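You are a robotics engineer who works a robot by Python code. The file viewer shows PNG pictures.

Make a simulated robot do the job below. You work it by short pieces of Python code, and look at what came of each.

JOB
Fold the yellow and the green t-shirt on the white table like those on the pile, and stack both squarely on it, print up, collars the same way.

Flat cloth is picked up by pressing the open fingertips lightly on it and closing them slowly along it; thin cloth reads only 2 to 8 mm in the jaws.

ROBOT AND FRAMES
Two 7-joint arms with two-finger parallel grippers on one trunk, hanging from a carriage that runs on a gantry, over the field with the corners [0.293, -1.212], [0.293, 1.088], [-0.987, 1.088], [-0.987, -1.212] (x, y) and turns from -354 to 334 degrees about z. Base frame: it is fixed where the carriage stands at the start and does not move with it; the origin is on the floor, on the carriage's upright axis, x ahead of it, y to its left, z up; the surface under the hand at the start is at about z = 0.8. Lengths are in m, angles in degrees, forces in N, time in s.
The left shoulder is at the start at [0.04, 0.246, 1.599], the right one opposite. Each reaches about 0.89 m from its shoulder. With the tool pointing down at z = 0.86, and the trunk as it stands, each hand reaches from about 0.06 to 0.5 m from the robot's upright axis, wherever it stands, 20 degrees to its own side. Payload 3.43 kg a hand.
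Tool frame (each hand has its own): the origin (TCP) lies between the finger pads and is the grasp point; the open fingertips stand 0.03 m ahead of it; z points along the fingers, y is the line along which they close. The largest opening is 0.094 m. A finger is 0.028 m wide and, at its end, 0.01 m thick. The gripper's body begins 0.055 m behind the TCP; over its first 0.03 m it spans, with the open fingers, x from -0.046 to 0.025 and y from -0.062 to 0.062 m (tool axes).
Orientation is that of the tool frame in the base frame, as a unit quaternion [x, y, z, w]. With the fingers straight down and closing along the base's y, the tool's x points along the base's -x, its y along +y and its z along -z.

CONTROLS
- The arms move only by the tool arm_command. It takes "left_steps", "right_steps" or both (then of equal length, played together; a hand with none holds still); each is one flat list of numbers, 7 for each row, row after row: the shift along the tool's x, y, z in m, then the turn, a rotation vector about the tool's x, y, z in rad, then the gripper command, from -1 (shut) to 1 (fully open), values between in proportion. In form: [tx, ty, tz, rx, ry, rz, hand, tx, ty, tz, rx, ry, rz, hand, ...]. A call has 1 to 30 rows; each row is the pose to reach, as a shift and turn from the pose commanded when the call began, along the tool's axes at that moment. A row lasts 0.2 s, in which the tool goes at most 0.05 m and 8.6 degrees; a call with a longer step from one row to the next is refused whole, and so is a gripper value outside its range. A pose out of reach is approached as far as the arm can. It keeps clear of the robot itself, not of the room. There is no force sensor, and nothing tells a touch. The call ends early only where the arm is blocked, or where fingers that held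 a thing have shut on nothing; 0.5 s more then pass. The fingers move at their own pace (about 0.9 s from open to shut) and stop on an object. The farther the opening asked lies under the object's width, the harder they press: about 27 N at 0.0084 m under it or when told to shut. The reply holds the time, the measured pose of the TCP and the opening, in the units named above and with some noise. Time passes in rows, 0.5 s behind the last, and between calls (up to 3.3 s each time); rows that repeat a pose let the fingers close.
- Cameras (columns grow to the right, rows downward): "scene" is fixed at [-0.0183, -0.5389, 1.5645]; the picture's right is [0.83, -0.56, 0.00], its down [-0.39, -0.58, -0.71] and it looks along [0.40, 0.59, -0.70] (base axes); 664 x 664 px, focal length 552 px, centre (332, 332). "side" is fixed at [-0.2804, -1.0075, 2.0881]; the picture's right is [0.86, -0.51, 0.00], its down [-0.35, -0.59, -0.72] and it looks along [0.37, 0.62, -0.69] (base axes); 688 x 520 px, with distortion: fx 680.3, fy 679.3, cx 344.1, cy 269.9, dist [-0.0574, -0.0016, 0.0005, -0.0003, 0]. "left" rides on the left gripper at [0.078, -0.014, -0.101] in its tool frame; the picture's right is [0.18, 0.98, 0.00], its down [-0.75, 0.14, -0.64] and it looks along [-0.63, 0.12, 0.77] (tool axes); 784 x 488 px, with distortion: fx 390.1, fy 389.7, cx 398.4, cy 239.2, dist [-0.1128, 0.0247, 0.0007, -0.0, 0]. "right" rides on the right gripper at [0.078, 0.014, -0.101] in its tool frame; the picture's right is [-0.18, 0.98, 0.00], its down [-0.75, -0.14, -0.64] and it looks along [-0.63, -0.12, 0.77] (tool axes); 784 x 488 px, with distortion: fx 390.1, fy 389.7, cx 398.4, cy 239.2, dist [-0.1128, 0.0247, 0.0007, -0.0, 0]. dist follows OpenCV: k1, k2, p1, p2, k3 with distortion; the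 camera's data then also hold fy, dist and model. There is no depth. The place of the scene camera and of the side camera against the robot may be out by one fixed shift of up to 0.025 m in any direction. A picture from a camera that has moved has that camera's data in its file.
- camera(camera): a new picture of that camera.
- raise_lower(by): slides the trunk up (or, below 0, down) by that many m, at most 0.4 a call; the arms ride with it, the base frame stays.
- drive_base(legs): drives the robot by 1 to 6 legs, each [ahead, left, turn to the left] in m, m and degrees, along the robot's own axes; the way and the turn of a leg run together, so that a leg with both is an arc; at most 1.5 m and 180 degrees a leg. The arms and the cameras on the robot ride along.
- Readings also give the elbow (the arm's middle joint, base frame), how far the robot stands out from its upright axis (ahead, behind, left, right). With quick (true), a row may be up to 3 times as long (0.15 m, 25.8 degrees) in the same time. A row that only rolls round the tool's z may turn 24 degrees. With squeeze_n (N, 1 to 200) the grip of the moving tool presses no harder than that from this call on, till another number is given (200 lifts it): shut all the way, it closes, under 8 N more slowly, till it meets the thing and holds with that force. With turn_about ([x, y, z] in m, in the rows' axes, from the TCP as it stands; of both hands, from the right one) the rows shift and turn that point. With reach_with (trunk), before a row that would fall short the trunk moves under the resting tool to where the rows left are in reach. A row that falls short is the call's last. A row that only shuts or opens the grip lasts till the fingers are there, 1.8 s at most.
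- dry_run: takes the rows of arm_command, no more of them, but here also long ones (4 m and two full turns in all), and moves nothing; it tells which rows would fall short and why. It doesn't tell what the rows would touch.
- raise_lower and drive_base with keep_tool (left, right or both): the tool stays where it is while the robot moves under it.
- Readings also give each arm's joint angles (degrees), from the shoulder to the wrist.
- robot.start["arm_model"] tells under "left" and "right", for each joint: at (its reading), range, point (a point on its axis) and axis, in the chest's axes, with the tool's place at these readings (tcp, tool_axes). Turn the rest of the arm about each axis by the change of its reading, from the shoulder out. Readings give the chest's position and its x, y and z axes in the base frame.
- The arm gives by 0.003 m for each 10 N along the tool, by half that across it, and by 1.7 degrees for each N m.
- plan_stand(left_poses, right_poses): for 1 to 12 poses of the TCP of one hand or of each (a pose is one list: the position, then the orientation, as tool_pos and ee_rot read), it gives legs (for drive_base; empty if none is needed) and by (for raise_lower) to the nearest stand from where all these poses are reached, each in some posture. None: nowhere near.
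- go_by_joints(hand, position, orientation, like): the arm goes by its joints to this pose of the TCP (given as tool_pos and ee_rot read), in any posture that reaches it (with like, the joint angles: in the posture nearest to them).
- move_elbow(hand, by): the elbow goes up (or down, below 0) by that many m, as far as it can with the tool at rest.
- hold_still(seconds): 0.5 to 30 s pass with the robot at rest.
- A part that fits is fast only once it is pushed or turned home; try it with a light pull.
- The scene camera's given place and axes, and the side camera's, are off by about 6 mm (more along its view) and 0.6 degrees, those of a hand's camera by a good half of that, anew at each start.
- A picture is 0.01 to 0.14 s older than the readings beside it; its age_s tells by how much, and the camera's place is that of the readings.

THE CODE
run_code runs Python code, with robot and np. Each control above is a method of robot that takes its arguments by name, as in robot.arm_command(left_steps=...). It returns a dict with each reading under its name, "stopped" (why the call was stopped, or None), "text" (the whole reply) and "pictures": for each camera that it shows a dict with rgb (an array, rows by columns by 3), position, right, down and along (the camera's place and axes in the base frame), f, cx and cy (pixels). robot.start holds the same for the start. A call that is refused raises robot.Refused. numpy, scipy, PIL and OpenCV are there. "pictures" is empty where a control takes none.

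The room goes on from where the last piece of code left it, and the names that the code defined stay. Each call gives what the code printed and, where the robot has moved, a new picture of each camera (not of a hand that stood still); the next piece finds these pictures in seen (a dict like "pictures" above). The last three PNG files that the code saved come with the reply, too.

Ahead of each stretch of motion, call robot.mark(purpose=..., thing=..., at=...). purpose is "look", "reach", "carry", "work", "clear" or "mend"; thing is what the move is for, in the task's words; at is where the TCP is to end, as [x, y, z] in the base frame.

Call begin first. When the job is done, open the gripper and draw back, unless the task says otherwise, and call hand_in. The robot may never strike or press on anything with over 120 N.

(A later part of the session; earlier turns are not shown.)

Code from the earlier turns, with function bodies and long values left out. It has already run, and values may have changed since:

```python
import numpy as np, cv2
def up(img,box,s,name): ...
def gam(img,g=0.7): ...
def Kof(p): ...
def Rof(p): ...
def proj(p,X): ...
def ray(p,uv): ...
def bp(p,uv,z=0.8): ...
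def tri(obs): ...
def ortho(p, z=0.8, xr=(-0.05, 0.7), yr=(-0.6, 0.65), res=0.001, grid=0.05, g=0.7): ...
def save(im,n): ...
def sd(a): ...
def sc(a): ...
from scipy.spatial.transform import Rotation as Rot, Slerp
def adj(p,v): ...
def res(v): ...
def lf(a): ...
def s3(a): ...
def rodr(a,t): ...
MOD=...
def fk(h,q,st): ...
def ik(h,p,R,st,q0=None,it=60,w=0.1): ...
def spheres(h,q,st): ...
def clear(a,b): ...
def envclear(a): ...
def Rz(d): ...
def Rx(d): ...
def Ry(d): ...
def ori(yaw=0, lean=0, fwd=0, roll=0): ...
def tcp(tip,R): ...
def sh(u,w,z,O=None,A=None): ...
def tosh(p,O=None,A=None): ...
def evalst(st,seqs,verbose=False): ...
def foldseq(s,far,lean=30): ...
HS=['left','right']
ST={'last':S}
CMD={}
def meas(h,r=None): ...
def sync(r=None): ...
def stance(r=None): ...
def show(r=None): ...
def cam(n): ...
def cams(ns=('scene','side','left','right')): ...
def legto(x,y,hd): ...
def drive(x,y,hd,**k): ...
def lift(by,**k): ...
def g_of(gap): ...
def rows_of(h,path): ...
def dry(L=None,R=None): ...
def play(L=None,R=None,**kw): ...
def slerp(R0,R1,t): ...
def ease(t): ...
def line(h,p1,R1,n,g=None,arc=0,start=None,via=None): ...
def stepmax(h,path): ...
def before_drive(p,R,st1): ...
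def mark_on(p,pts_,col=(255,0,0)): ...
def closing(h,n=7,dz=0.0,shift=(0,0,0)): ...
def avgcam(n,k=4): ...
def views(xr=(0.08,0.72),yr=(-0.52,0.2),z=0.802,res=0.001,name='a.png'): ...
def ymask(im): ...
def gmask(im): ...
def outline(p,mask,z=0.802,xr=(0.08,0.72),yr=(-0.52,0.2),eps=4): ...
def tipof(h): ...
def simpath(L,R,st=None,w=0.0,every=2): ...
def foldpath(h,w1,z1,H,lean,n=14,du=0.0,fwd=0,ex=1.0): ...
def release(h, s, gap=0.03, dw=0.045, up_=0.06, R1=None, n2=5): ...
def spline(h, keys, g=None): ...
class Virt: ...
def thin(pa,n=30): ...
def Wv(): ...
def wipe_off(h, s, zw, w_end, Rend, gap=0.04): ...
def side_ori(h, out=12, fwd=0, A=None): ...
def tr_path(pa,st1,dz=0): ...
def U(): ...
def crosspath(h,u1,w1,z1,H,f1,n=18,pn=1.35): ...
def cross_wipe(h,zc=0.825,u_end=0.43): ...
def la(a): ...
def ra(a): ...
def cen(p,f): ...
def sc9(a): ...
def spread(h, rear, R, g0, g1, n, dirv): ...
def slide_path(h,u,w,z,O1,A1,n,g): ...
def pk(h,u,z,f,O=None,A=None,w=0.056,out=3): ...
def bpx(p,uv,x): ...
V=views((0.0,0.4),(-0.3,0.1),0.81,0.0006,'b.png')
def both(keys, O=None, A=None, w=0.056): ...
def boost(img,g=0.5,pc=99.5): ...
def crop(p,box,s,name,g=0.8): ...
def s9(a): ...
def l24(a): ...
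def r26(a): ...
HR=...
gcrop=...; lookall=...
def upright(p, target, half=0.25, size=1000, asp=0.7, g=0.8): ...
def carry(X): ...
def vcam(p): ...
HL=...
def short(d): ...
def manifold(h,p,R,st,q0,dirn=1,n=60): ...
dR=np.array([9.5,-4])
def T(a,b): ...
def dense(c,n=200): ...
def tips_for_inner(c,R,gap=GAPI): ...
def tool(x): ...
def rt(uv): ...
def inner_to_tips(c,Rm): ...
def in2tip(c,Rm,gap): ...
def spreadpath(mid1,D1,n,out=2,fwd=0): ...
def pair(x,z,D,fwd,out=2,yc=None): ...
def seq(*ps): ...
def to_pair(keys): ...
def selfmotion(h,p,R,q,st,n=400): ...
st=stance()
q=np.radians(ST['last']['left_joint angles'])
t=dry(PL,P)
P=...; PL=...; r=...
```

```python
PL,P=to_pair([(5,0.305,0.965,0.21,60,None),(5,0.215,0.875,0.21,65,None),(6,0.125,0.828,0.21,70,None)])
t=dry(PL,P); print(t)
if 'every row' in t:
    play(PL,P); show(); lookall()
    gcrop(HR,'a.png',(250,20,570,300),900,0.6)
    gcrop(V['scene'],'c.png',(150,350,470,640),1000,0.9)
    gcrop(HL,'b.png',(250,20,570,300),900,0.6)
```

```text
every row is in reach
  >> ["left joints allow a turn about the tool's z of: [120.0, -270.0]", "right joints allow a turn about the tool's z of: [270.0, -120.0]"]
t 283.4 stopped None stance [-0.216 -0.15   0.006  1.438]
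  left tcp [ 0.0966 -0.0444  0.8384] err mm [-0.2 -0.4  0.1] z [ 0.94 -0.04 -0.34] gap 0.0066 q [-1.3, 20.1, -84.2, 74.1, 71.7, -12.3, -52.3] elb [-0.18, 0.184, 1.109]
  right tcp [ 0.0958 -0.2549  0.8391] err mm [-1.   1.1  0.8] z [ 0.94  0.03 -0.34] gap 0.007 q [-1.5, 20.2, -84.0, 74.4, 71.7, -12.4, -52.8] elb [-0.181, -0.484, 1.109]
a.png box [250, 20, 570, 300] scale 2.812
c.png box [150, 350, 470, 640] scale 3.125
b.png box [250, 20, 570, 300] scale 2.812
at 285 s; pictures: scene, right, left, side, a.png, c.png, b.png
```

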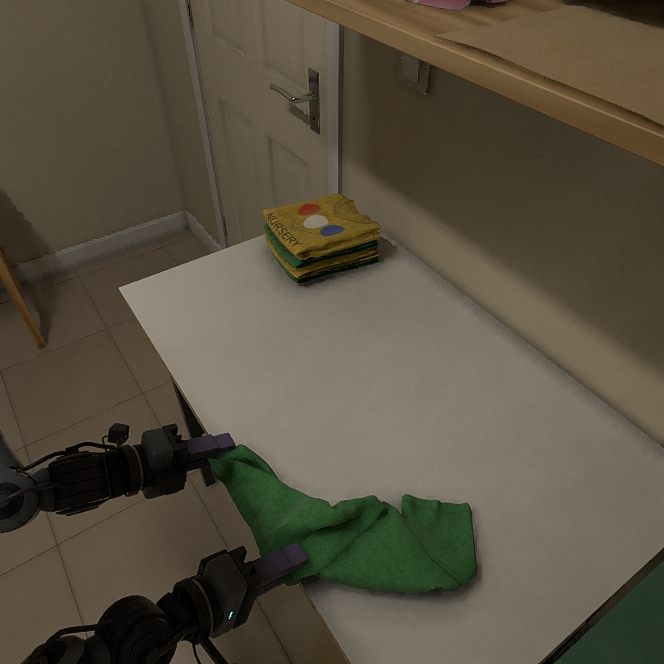

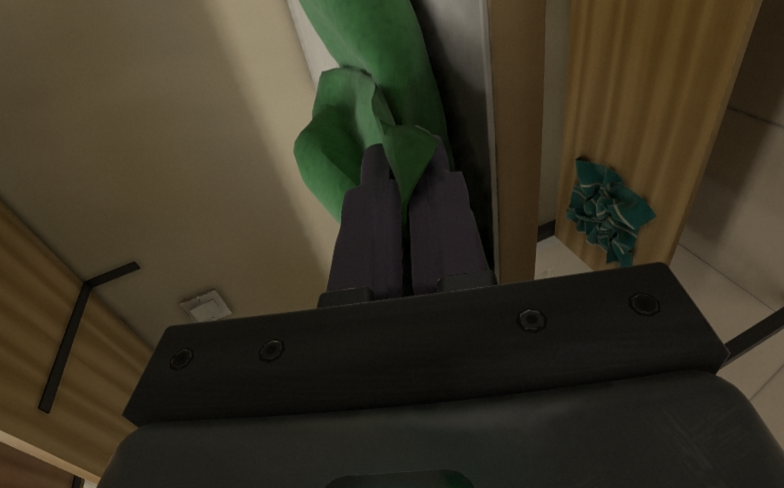

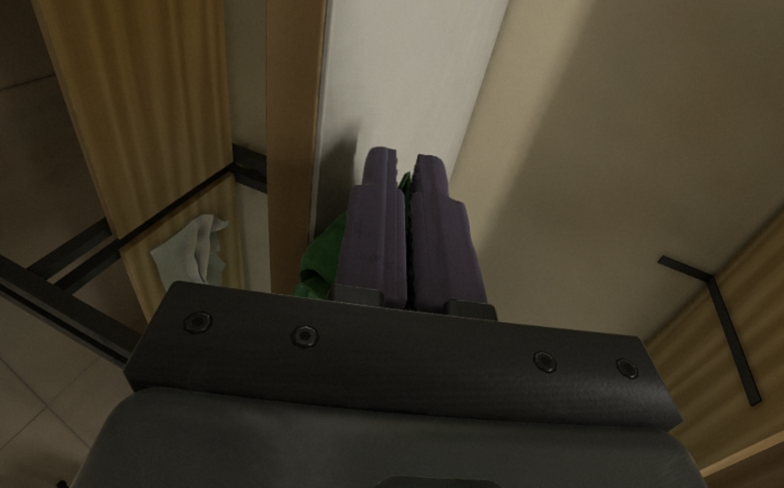

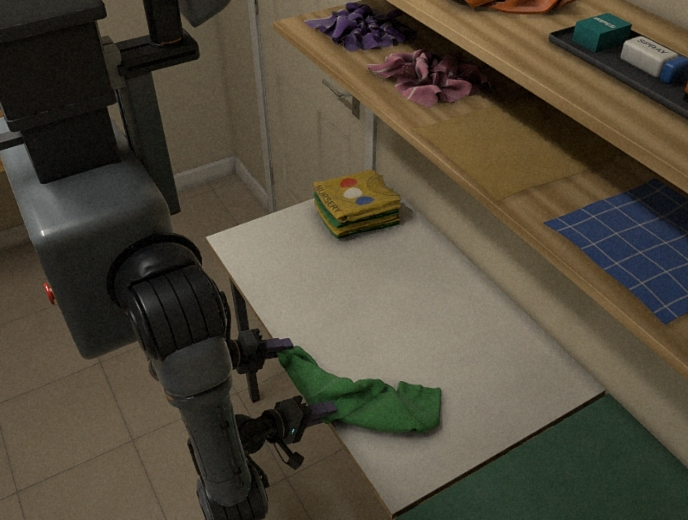

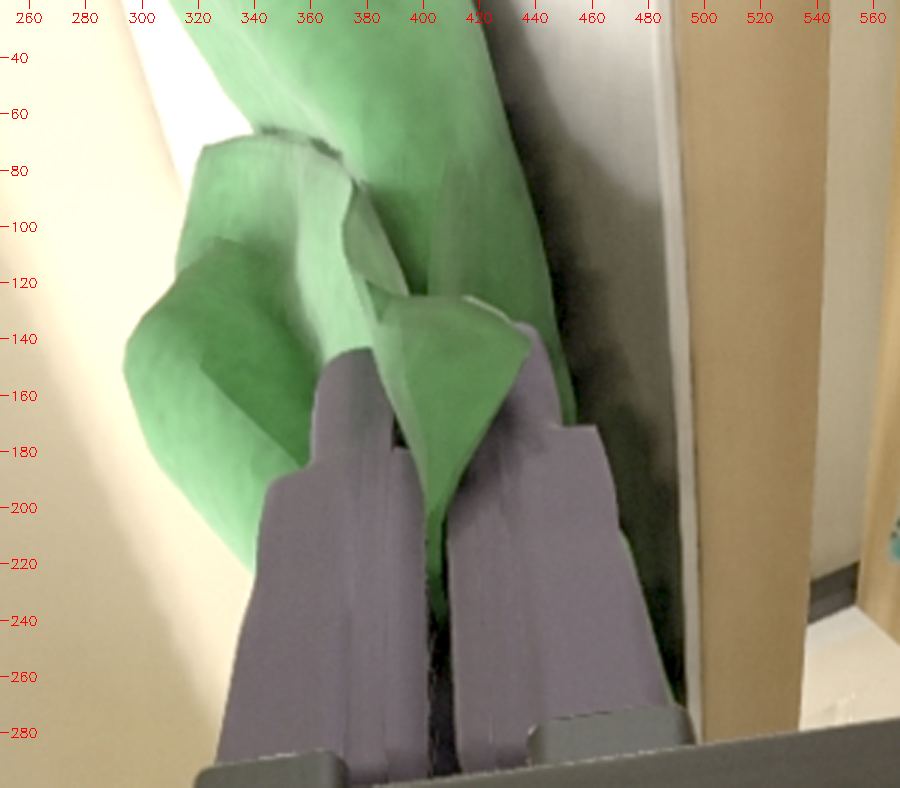

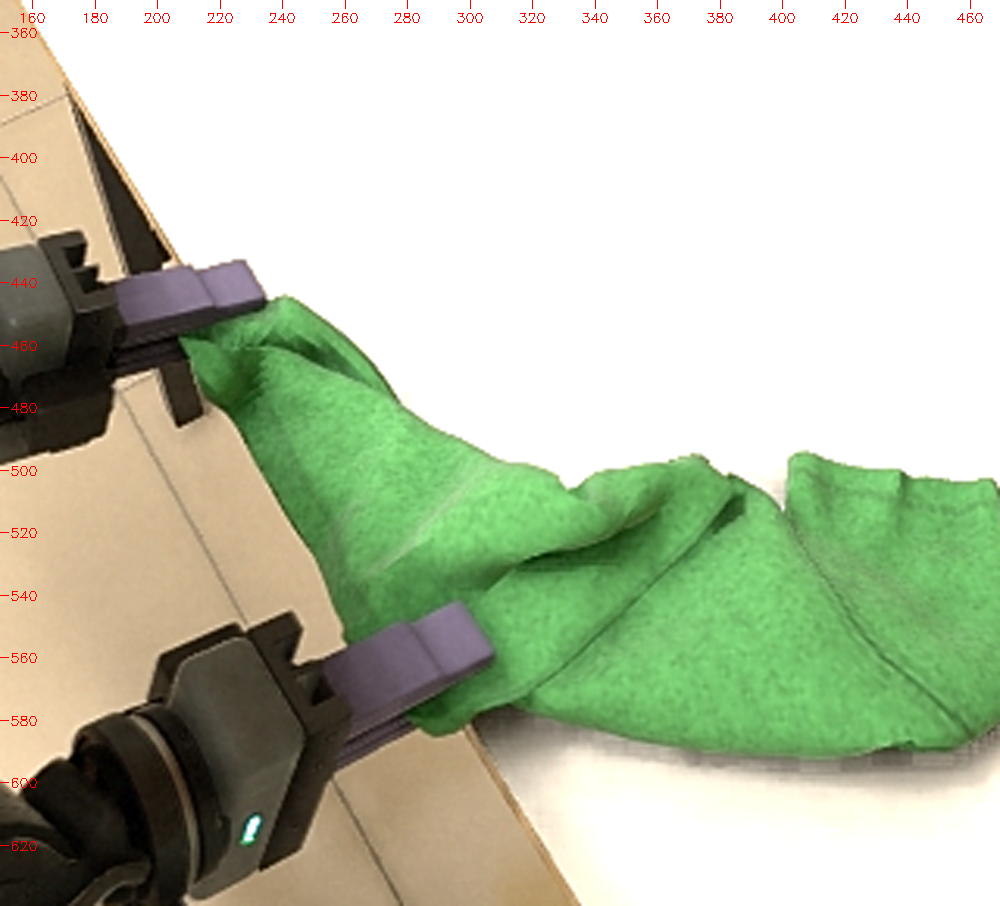

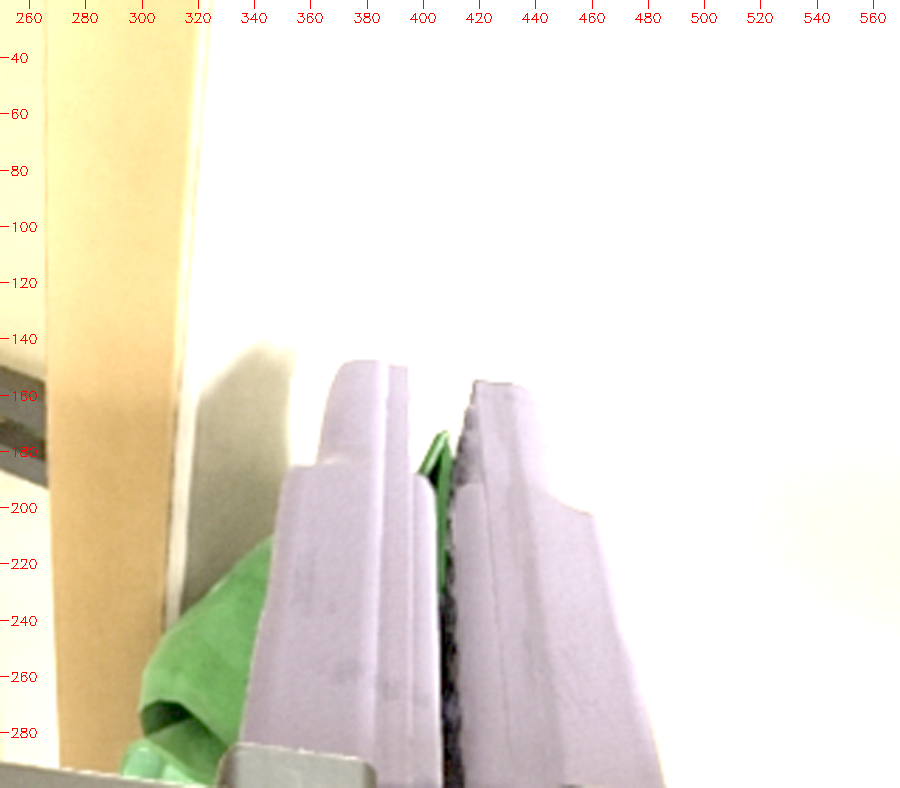

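```python
tr=tipof('right'); Rr=CMD['right'][1]; print(Rr[:,1])
upv=-Rr[:,1] if Rr[2,1]<0 else Rr[:,1]
P=spline('right',[(3,tr+upv*0.005,None,g_of(0.026)),(2,tr+upv*0.005,None,None),(3,tr+upv*0.005+np.array([-0.013,0,0]),None,None)])
robot.mark(purpose='mend',thing='green t-shirt: let the caught pleat go, keep the hem corner',at=[float(v) for v in P[-1][0]])
play(None,P); show(); lookall()
gcrop(HR,'a.png',(250,20,570,300),900,0.6)
gcrop(V['scene'],'c.png',(220,490,380,630),1000,0.9)
```

```text
[-3.42020143e-01  1.10365445e-16 -9.39692621e-01]
  >> ["right joints allow a turn about the tool's z of: [270.0, -120.0]"]
t 286.8 stopped None stance [-0.216 -0.15   0.006  1.437]
  left tcp [ 0.0973 -0.0446  0.8385] err mm [ 0.5 -0.6  0.2] z [ 0.94 -0.03 -0.34] gap 0.0066 q [-1.2, 20.2, -84.2, 74.2, 71.7, -12.4, -52.3] elb [-0.18, 0.184, 1.108]
  right tcp [ 0.0853 -0.2554  0.8437] err mm [-0.2  0.6  0.7] z [ 0.94  0.03 -0.34] gap 0.0259 q [-4.7, 20.5, -80.7, 76.9, 70.9, -9.8, -55.5] elb [-0.197, -0.486, 1.11]
a.png box [250, 20, 570, 300] scale 2.812
c.png box [220, 490, 380, 630] scale 6.25
at 288 s; pictures: scene, right, side, a.png, c.png
```

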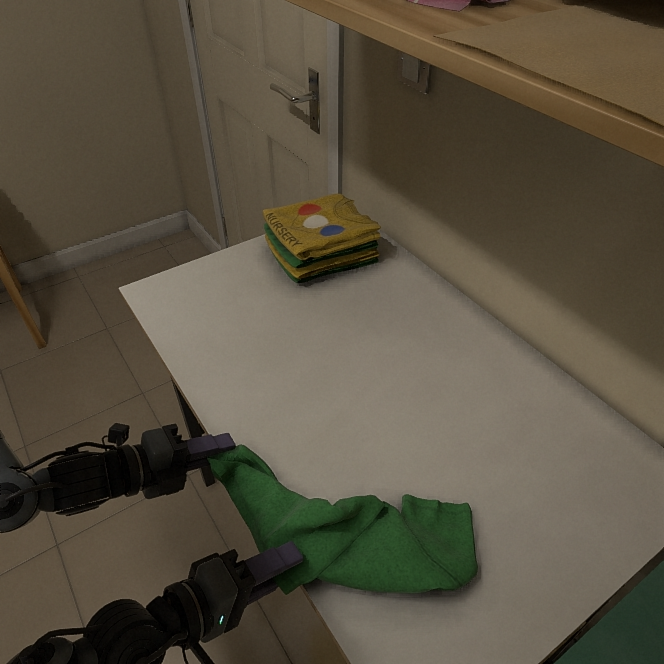

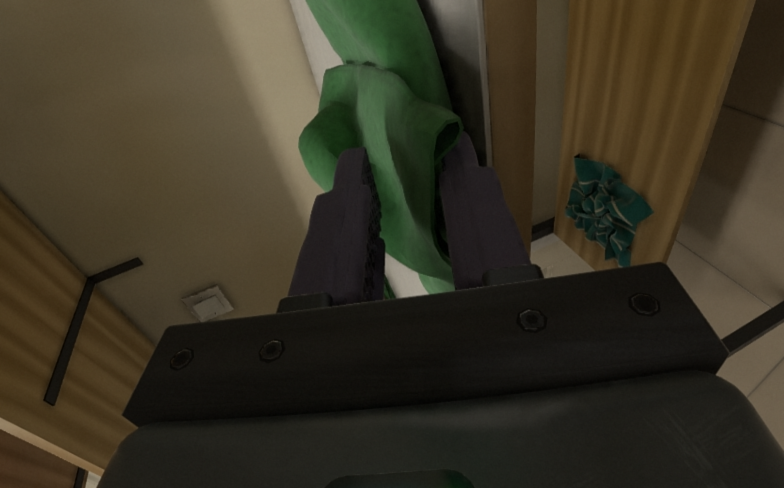

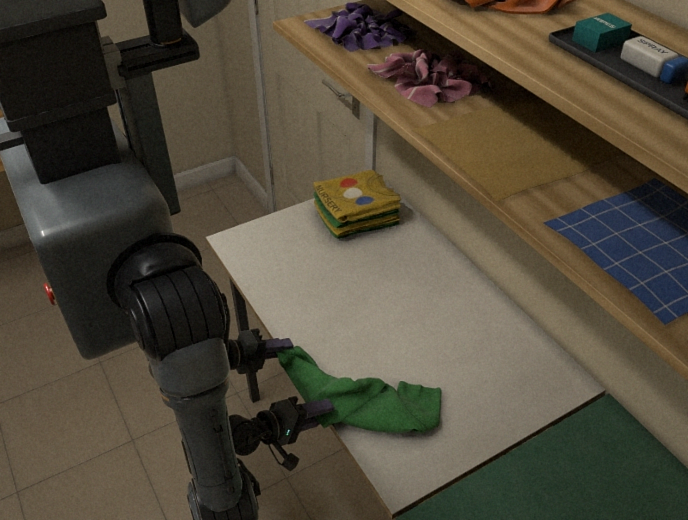

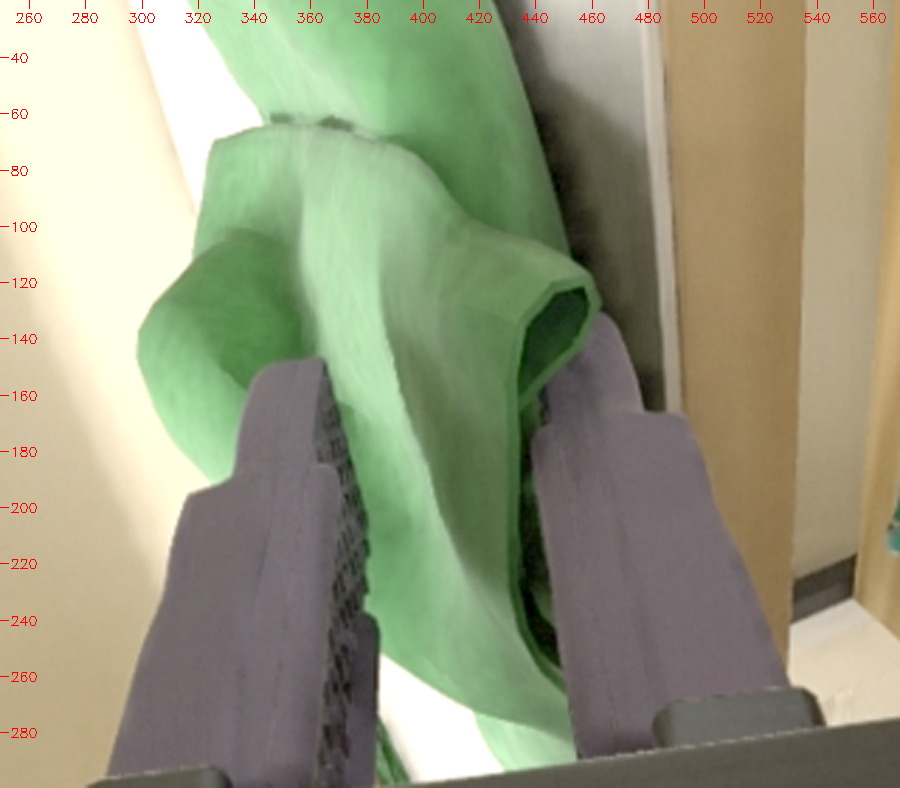

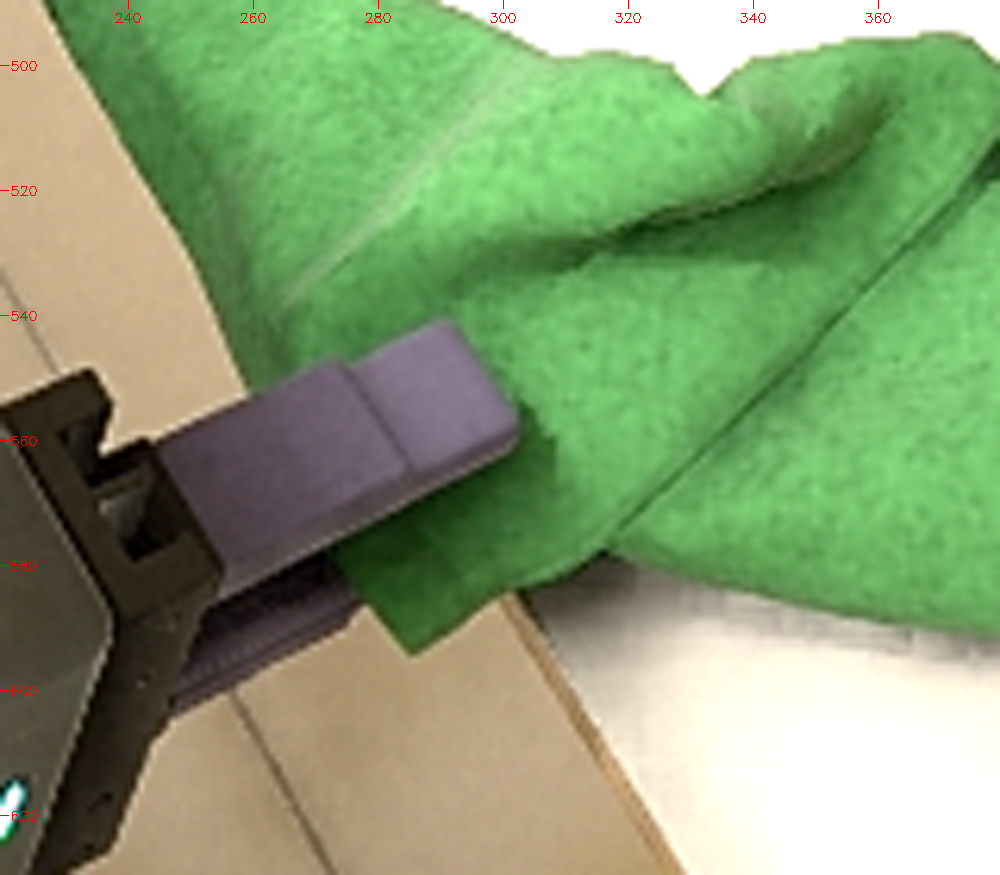

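```python
p,R=meas('right')
for nm,a,b in [('corner top',(436,133),(285.5,594)),('edge at finger',(433,200),(273,578)),('seam meets body',(415,93),(317,577))]:
    x,r=tri([(HR,np.array(a)-dR),(V['scene'],b)]); print(nm,x.round(4),(R.T@(x-p)).round(4),np.round(r,1).tolist())
# model check of fingers in scene
for sy in (1,-1):
    x=p+R@np.array([0.014,sy*0.013,0.03]); print(sy,x.round(4),proj(V['scene'],x[None]).round(1))
gcrop(HR,'a.png',(380,80,500,290),1000,0.45)
```

```text
corner top [ 0.0821 -0.2846  0.8304] [0.0293 0.0136 0.0007] [[-0.1, -1.9], [-0.4, -0.2]]
edge at finger [ 0.0791 -0.2627  0.8359] [ 0.0072  0.0095 -0.0034] [[0.5, 4.8], [1.0, 0.6]]
seam meets body [ 0.1275 -0.2823  0.8196] [0.0283 0.008  0.0471] [[-0.3, -9.7], [-2.0, -1.9]]
1 [ 0.1094 -0.2685  0.821 ] [[297.4 573.6]]
-1 [ 0.1183 -0.2685  0.8454] [[302.6 561.9]]
a.png box [380, 80, 500, 290] scale 4.762
at 288 s; pictures: a.png
```

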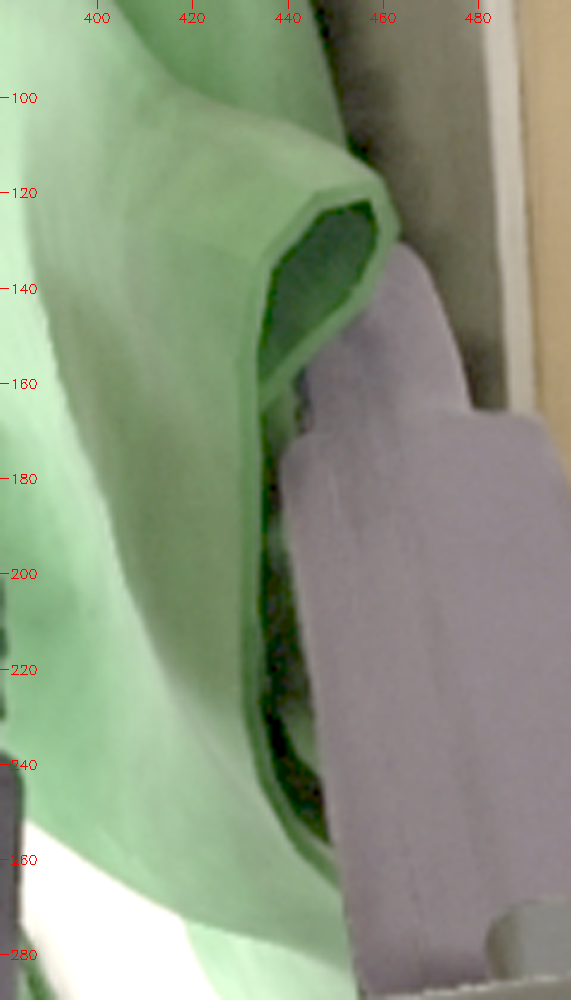

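```python
tr=tipof('right'); Rr=CMD['right'][1]
P=spline('right',[(3,tr+np.array([-0.009,-0.002,0.0]),None,g_of(0.034))])
with Virt() as v:
    v.add(None,P); C=closing('right',4)
robot.mark(purpose='reach',thing='hem corner of the green t-shirt',at=[float(v) for v in P[-1][0]])
play(None,P+C); show()
gcrop(avgcam('right'),'b.png',(250,20,570,300),900,0.6)
tr=tipof('right'); tl=tipof('left')
PL,P=to_pair([(5,0.095,0.895,0.22,64,None)])
robot.mark(purpose='carry',thing='green t-shirt: lift it by its hem',at=[float(v) for v in P[-1][0]])
if ST['last']['right_finger_gap']>0.002:
    play(PL,P); show()
lookall()
gcrop(HR,'a.png',(250,20,570,300),900,0.6)
gcrop(V['scene'],'c.png',(150,350,470,640),1000,0.9)
```

```text
>> ["right joints allow a turn about the tool's z of: [270.0, -120.0]"]
t 290.9 stopped None stance [-0.216 -0.15   0.006  1.437]
  left tcp [ 0.0971 -0.0448  0.8385] err mm [ 0.3 -0.8  0.2] z [ 0.94 -0.03 -0.34] gap 0.0066 q [-1.2, 20.2, -84.2, 74.2, 71.6, -12.4, -52.3] elb [-0.18, 0.184, 1.108]
  right tcp [ 0.0761 -0.2575  0.8433] err mm [-0.4  0.5  0.3] z [ 0.94  0.03 -0.35] gap 0.0028 q [-5.5, 20.9, -81.0, 77.2, 71.6, -9.3, -55.6] elb [-0.202, -0.488, 1.111]
b.png box [250, 20, 570, 300] scale 2.812
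  >> ["left joints allow a turn about the tool's z of: [100.0, -270.0]", "right joints allow a turn about the tool's z of: [270.0, -100.0]"]
t 292.5 stopped None stance [-0.216 -0.15   0.006  1.437]
  left tcp [ 0.0685 -0.04    0.9081] err mm [ 0.4 -1.  -0. ] z [ 0.9  -0.03 -0.44] gap 0.0066 q [-9.4, 28.2, -77.6, 100.2, 70.6, -17.3, -70.5] elb [-0.22, 0.23, 1.127]
  right tcp [ 0.0679 -0.2607  0.909 ] err mm [-0.2  0.3  0.9] z [ 0.9   0.03 -0.44] gap 0.0028 q [-9.0, 28.5, -78.3, 100.4, 71.2, -17.7, -70.1] elb [-0.218, -0.531, 1.127]
a.png box [250, 20, 570, 300] scale 2.812
c.png box [150, 350, 470, 640] scale 3.125
at 294 s; pictures: scene, right, left, side, b.png, a.png, c.png
```

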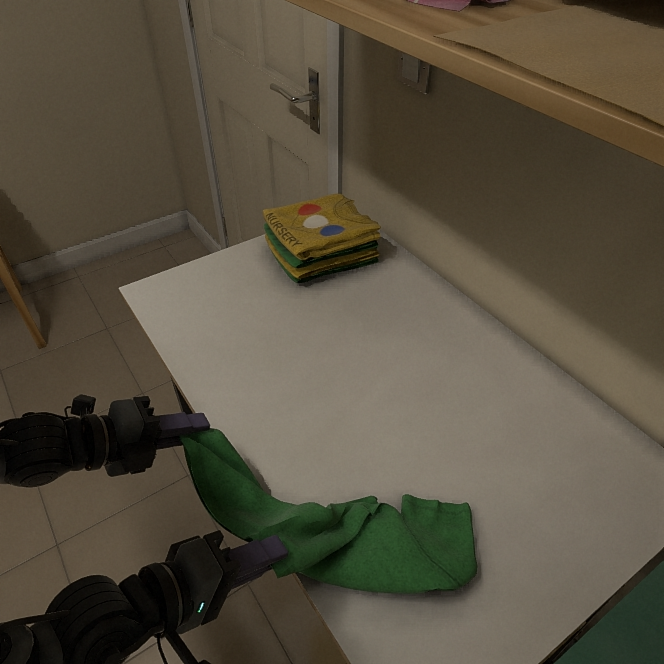

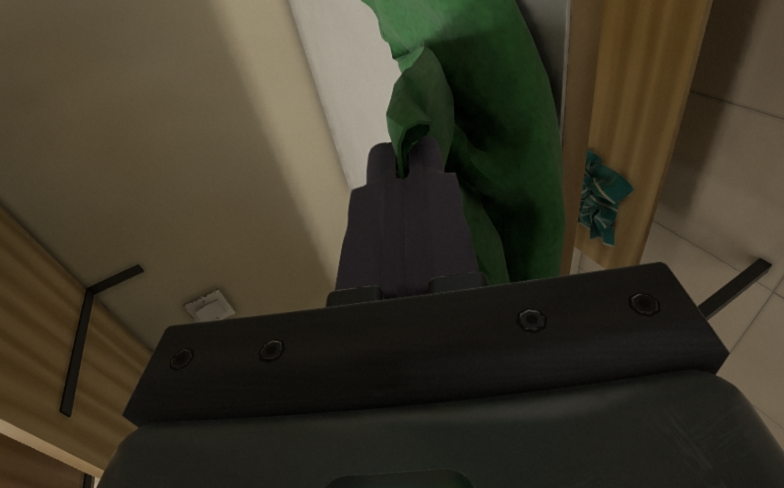

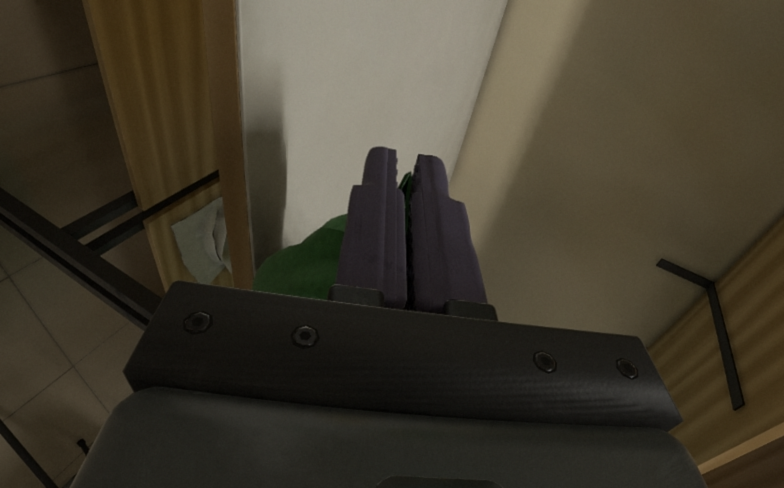

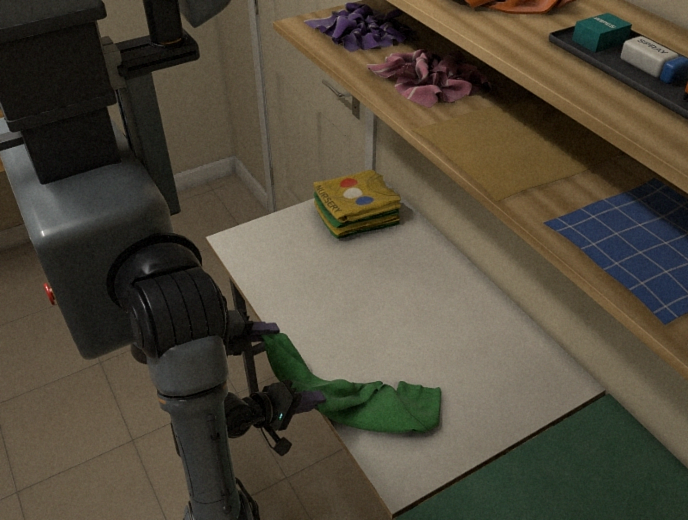

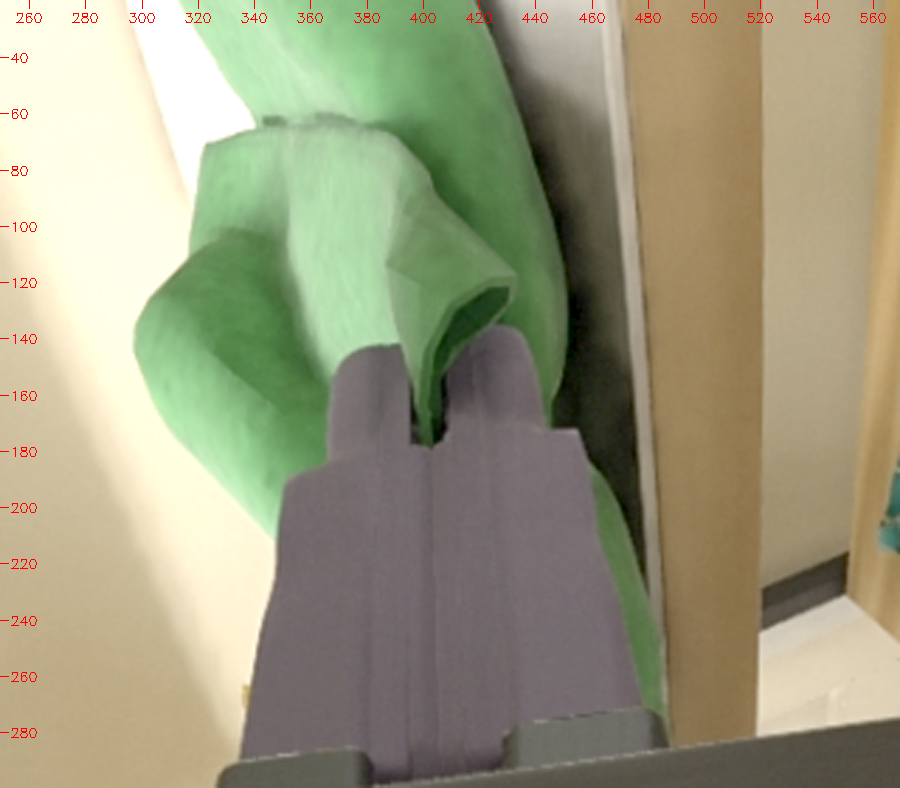

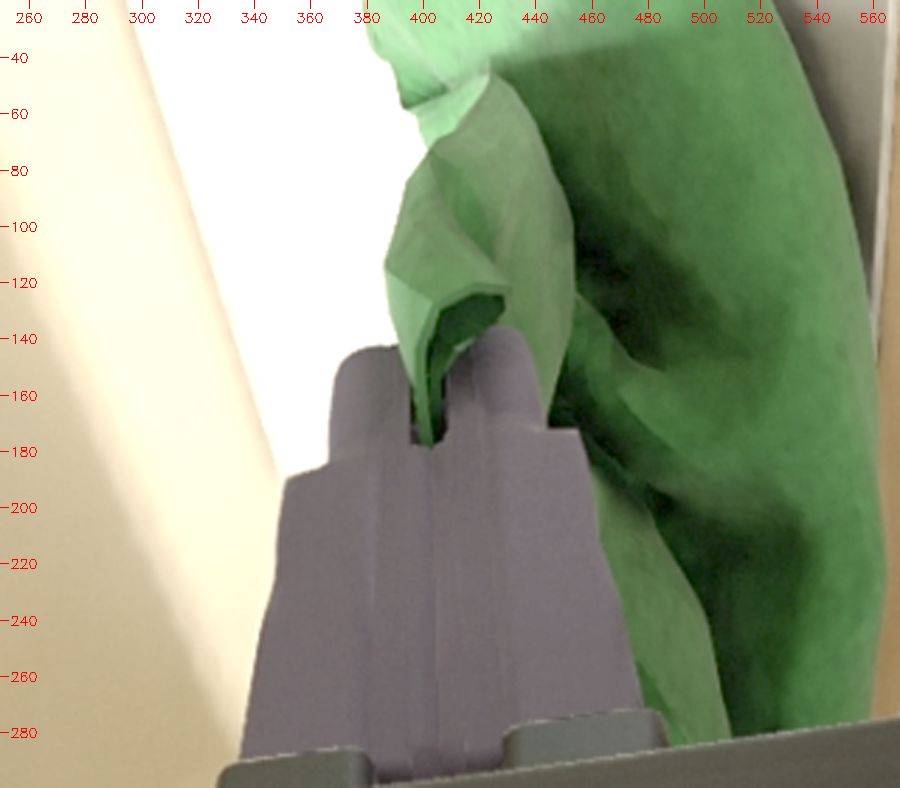

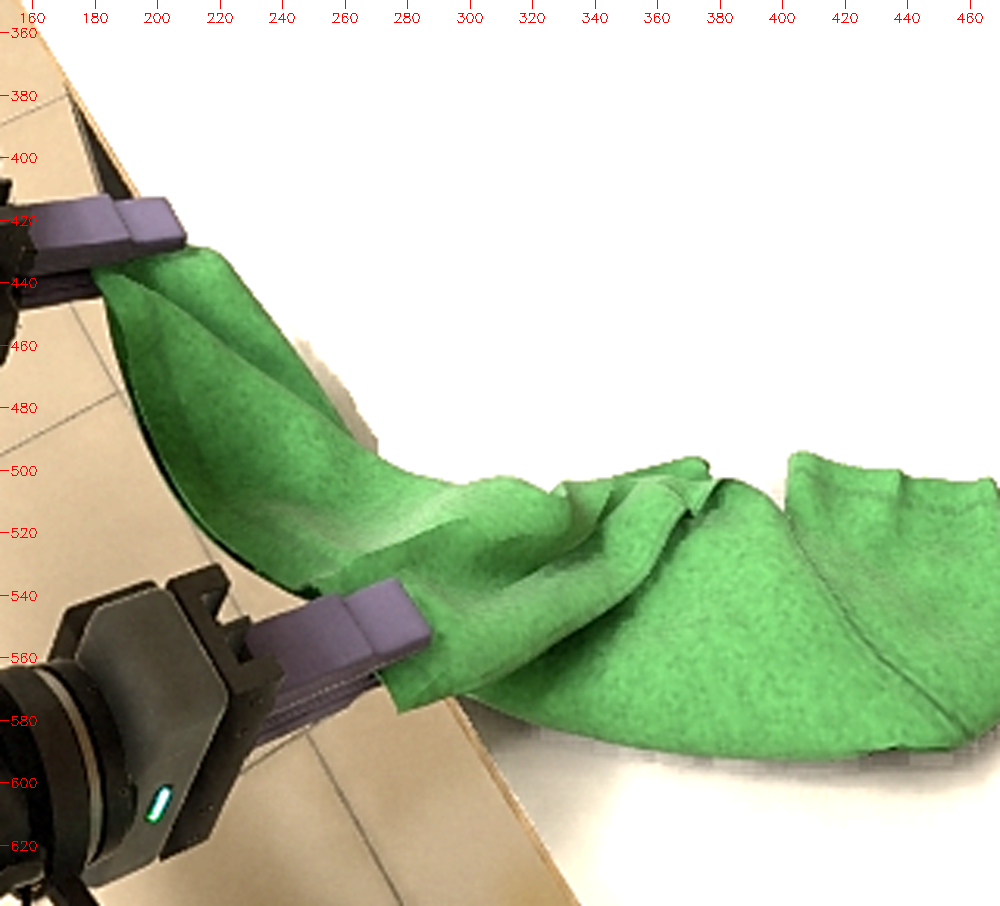

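```python
def on_x(p,uv,x):
    d=ray(p,uv); return p['position']+d*((x-p['position'][0])/d[:,0])[:,None]
hem=[(180,437),(186,460),(194,485),(207,509),(224,528),(250,541),(270,566),(277,578)]
gcrop(V['side'],'d.png',(240,310,400,450),900,0.9)
for x in (0.065,0.075,0.085):
    X=on_x(V['scene'],hem,x); print(x,X.round(3).tolist(),np.linalg.norm(np.diff(X,axis=0),axis=1).sum())
print(tri([(V['scene'],(180,437)),(V['side'],(264,339))]))
print(tipof('left'),tipof('right'))
```

```text
d.png box [240, 310, 400, 450] scale 5.625
0.065 [[0.065, 0.006, 0.834], [0.065, 0.026, 0.744], [0.065, 0.033, 0.652], [0.065, -0.022, 0.649], [0.065, -0.119, 0.745], [0.065, -0.246, 0.929], [0.065, -0.299, 0.967], [0.065, -0.314, 0.966]] 0.6779439476548138
0.075 [[0.075, 0.076, 0.743], [0.075, 0.097, 0.641], [0.075, 0.105, 0.538], [0.075, 0.044, 0.535], [0.075, -0.066, 0.642], [0.075, -0.209, 0.85], [0.075, -0.269, 0.892], [0.075, -0.285, 0.892]] 0.7644219333993468
0.085 [[0.085, 0.145, 0.651], [0.085, 0.169, 0.538], [0.085, 0.178, 0.424], [0.085, 0.11, 0.42], [0.085, -0.013, 0.54], [0.085, -0.172, 0.771], [0.085, -0.239, 0.818], [0.085, -0.257, 0.817]] 0.8508999191438796
(array([ 0.05840611, -0.0499915 ,  0.9004722 ]), [array([2.1, 2.7]), array([-1.2, -1.7])])
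[ 0.095 -0.04   0.895] [ 0.095 -0.26   0.895]
at 294 s; pictures: d.png
```

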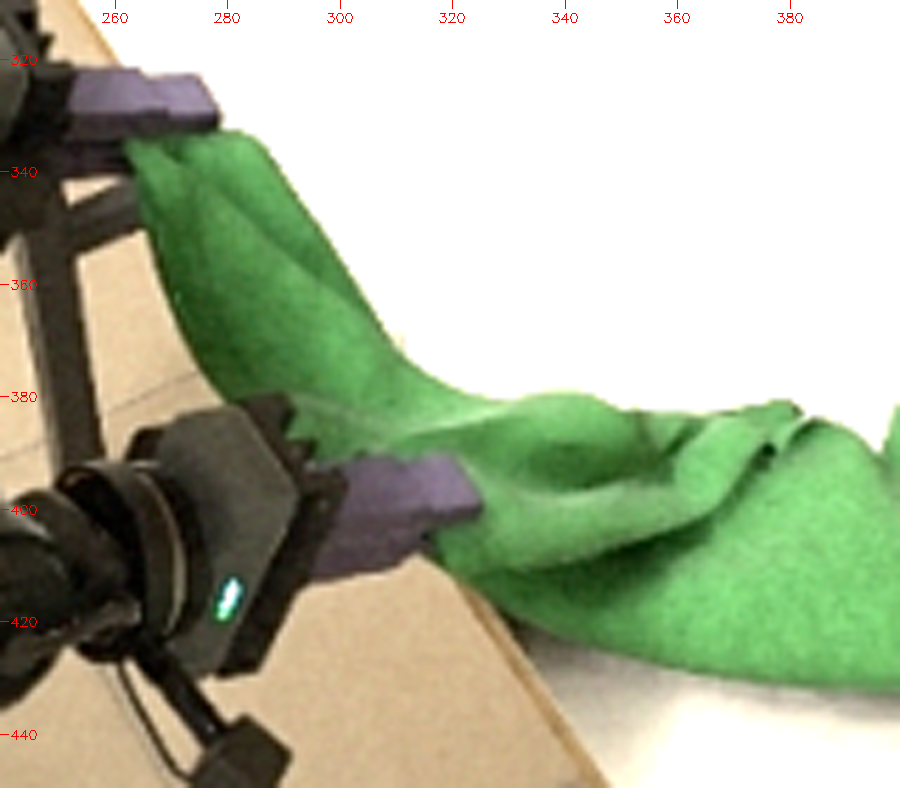

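```python
PL,P=to_pair([(9,0.19,1.08,0.26,50,None)])
t=dry(PL,P); print(t); simpath(PL,P,every=4)
if 'every row' in t:
    robot.mark(purpose='carry',thing='green t-shirt: lift it by its hem to hang flat',at=[-0.09,-0.28,1.10])
    play(PL,P); show()
    r=drive(-0.47,-0.15,0); show(); print(r['stopped']); lookall()
    a=upright(V['scene'],(-0.06,-0.15,0.9),0.3); b=upright(V['side'],(-0.06,-0.15,0.9),0.3)
    save(np.hstack([a['rgb'],b['rgb']]).astype(np.uint8),'ss.png')
```

```text
every row is in reach
1  l q[-13, 29, -71, 107, 66, -19, -75] e0.000 elb[-0.24, 0.23, 1.13] env0.446 r q[-13, 29, -71, 107, 66, -19, -75] e0.000 elb[-0.24, -0.54, 1.13] env0.446 clr 0.132
5  l q[-18, 27, -56, 125, 60, -35, -93] e0.000 elb[-0.26, 0.22, 1.13] env0.347 r q[-18, 27, -56, 125, 60, -35, -93] e0.000 elb[-0.26, -0.52, 1.13] env0.347 clr 0.150
9  l q[-15, 10, -44, 136, 69, -54, -126] e0.000 elb[-0.24, 0.13, 1.1] env0.249 r q[-15, 10, -44, 136, 69, -54, -126] e0.000 elb[-0.24, -0.43, 1.1] env0.249 clr 0.109
  >> ["left joints allow a turn about the tool's z of: [50.0, -200.0]", "right joints allow a turn about the tool's z of: [180.0, -50.0]"]
t 299.8 stopped None stance [-0.216 -0.15   0.006  1.437]
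  left tcp [ 0.1668 -0.0193  1.0987] err mm [-0.2 -0.3 -0.6] z [ 0.77 -0.03 -0.64] gap 0.0066 q [-9.3, 15.3, -49.9, 135.3, 76.2, -55.1, -123.4] elb [-0.21, 0.163, 1.105]
  right tcp [ 0.167  -0.2803  1.0995] err mm [-0.   0.7  0.2] z [ 0.76  0.03 -0.64] gap 0.0028 q [-10.0, 14.2, -48.8, 135.5, 75.7, -55.5, -124.6] elb [-0.213, -0.457, 1.104]
t 301.9 stopped None stance [-0.47  -0.15   0.103  1.437]
  left tcp [-0.0881 -0.0188  1.0986] err mm [0. 0. 0.] z [ 0.77 -0.03 -0.64] gap 0.0066 q [-9.3, 15.4, -49.9, 135.3, 76.2, -55.1, -123.4] elb [-0.465, 0.163, 1.105]
  right tcp [-0.0875 -0.2799  1.0994] err mm [0. 0. 0.] z [ 0.76  0.03 -0.64] gap 0.0028 q [-10.0, 14.2, -48.8, 135.5, 75.8, -55.5, -124.6] elb [-0.467, -0.457, 1.104]
None
at 303 s; pictures: scene, right, left, side, ss.png
```

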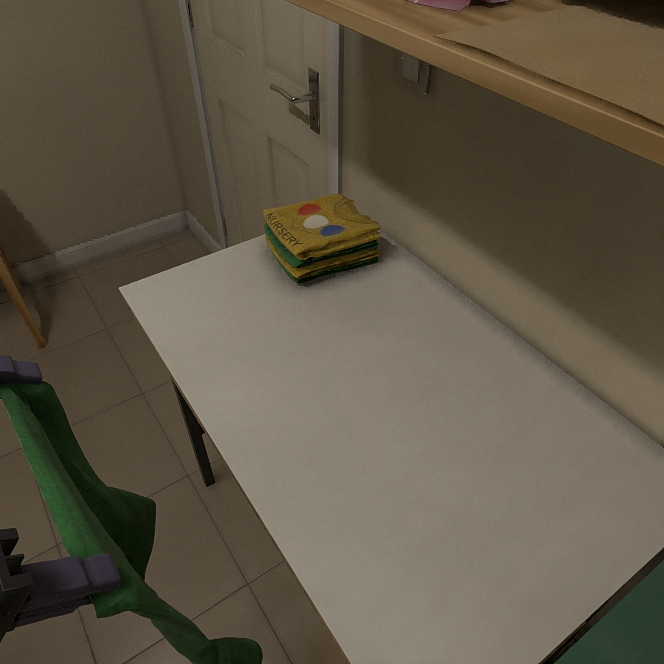

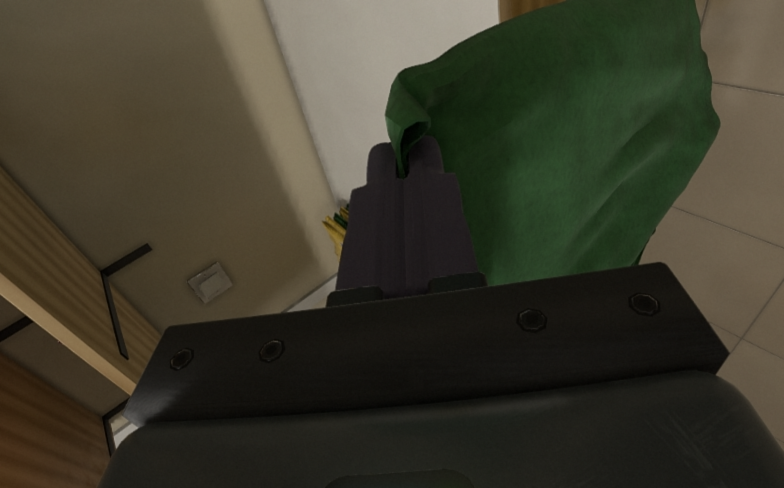

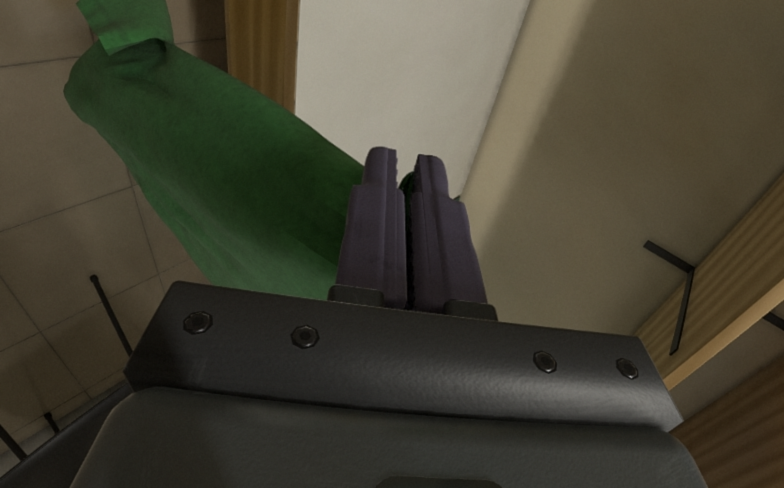

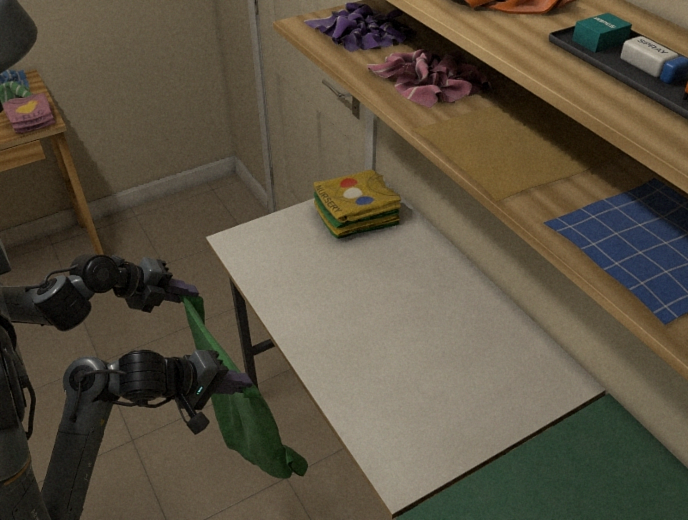

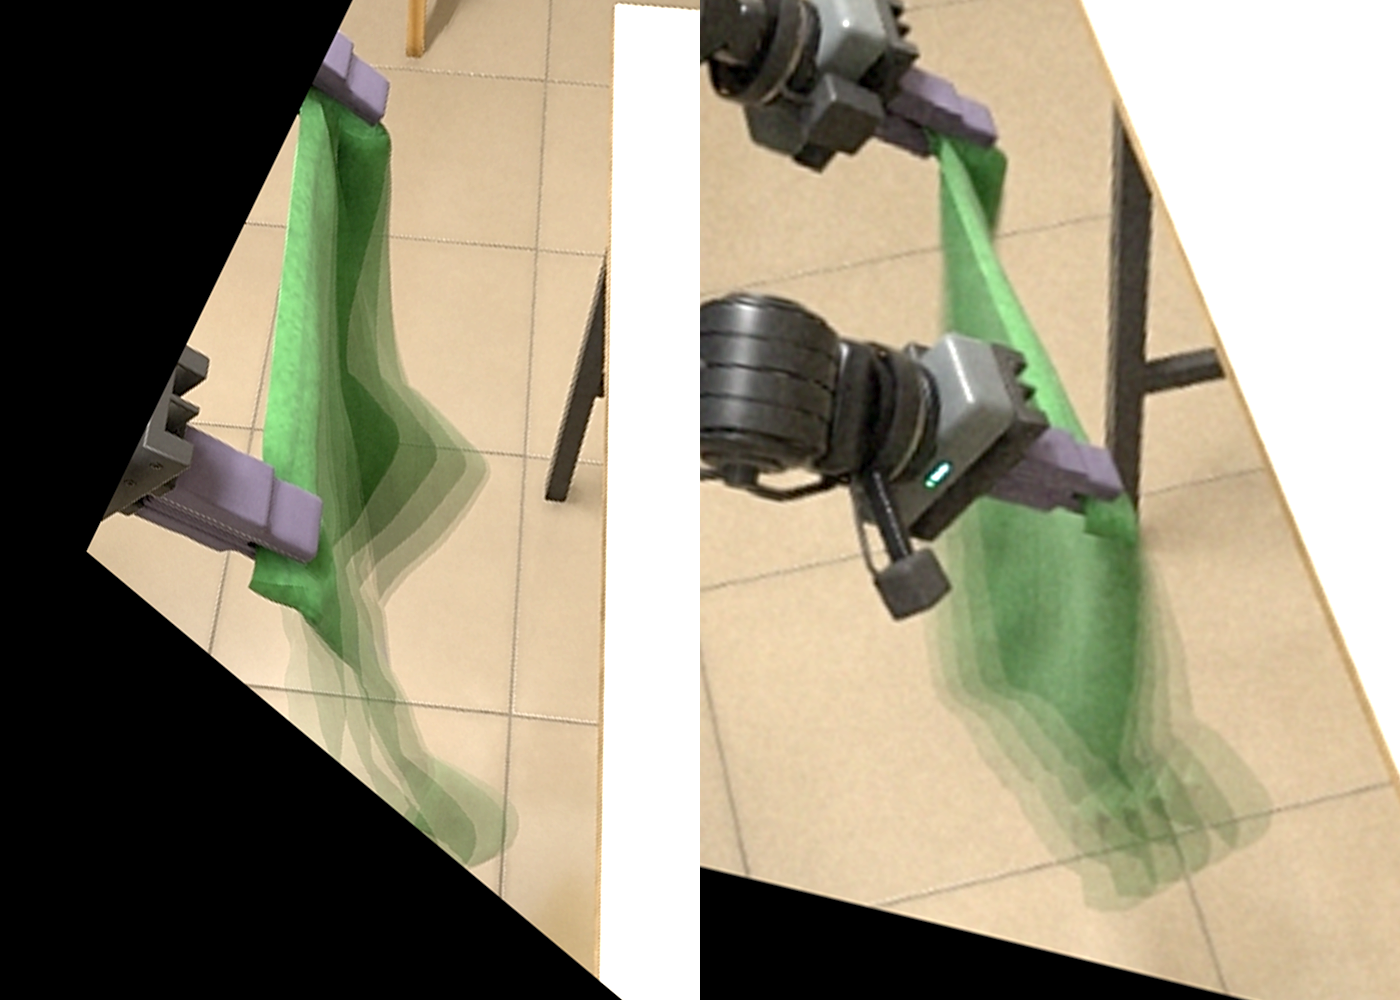

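```python
for i in range(3): lookall()
V={n:cam(n) for n in ['scene','side']}; HL=cam('left'); HR=cam('right')
a=upright(V['scene'],(-0.06,-0.15,0.9),0.3); b=upright(V['side'],(-0.06,-0.15,0.9),0.3)
save(np.hstack([a['rgb'],b['rgb']]).astype(np.uint8),'ss.png')
a=upright(HL,(-0.05,-0.05,0.8),0.22,asp=0.8,g=0.6); b=upright(HR,(-0.05,-0.25,0.8),0.22,asp=0.8,g=0.6)
save(np.hstack([a['rgb'],b['rgb']]).astype(np.uint8),'hh.png')
```

```text
at 308 s; pictures: ss.png, hh.png
```

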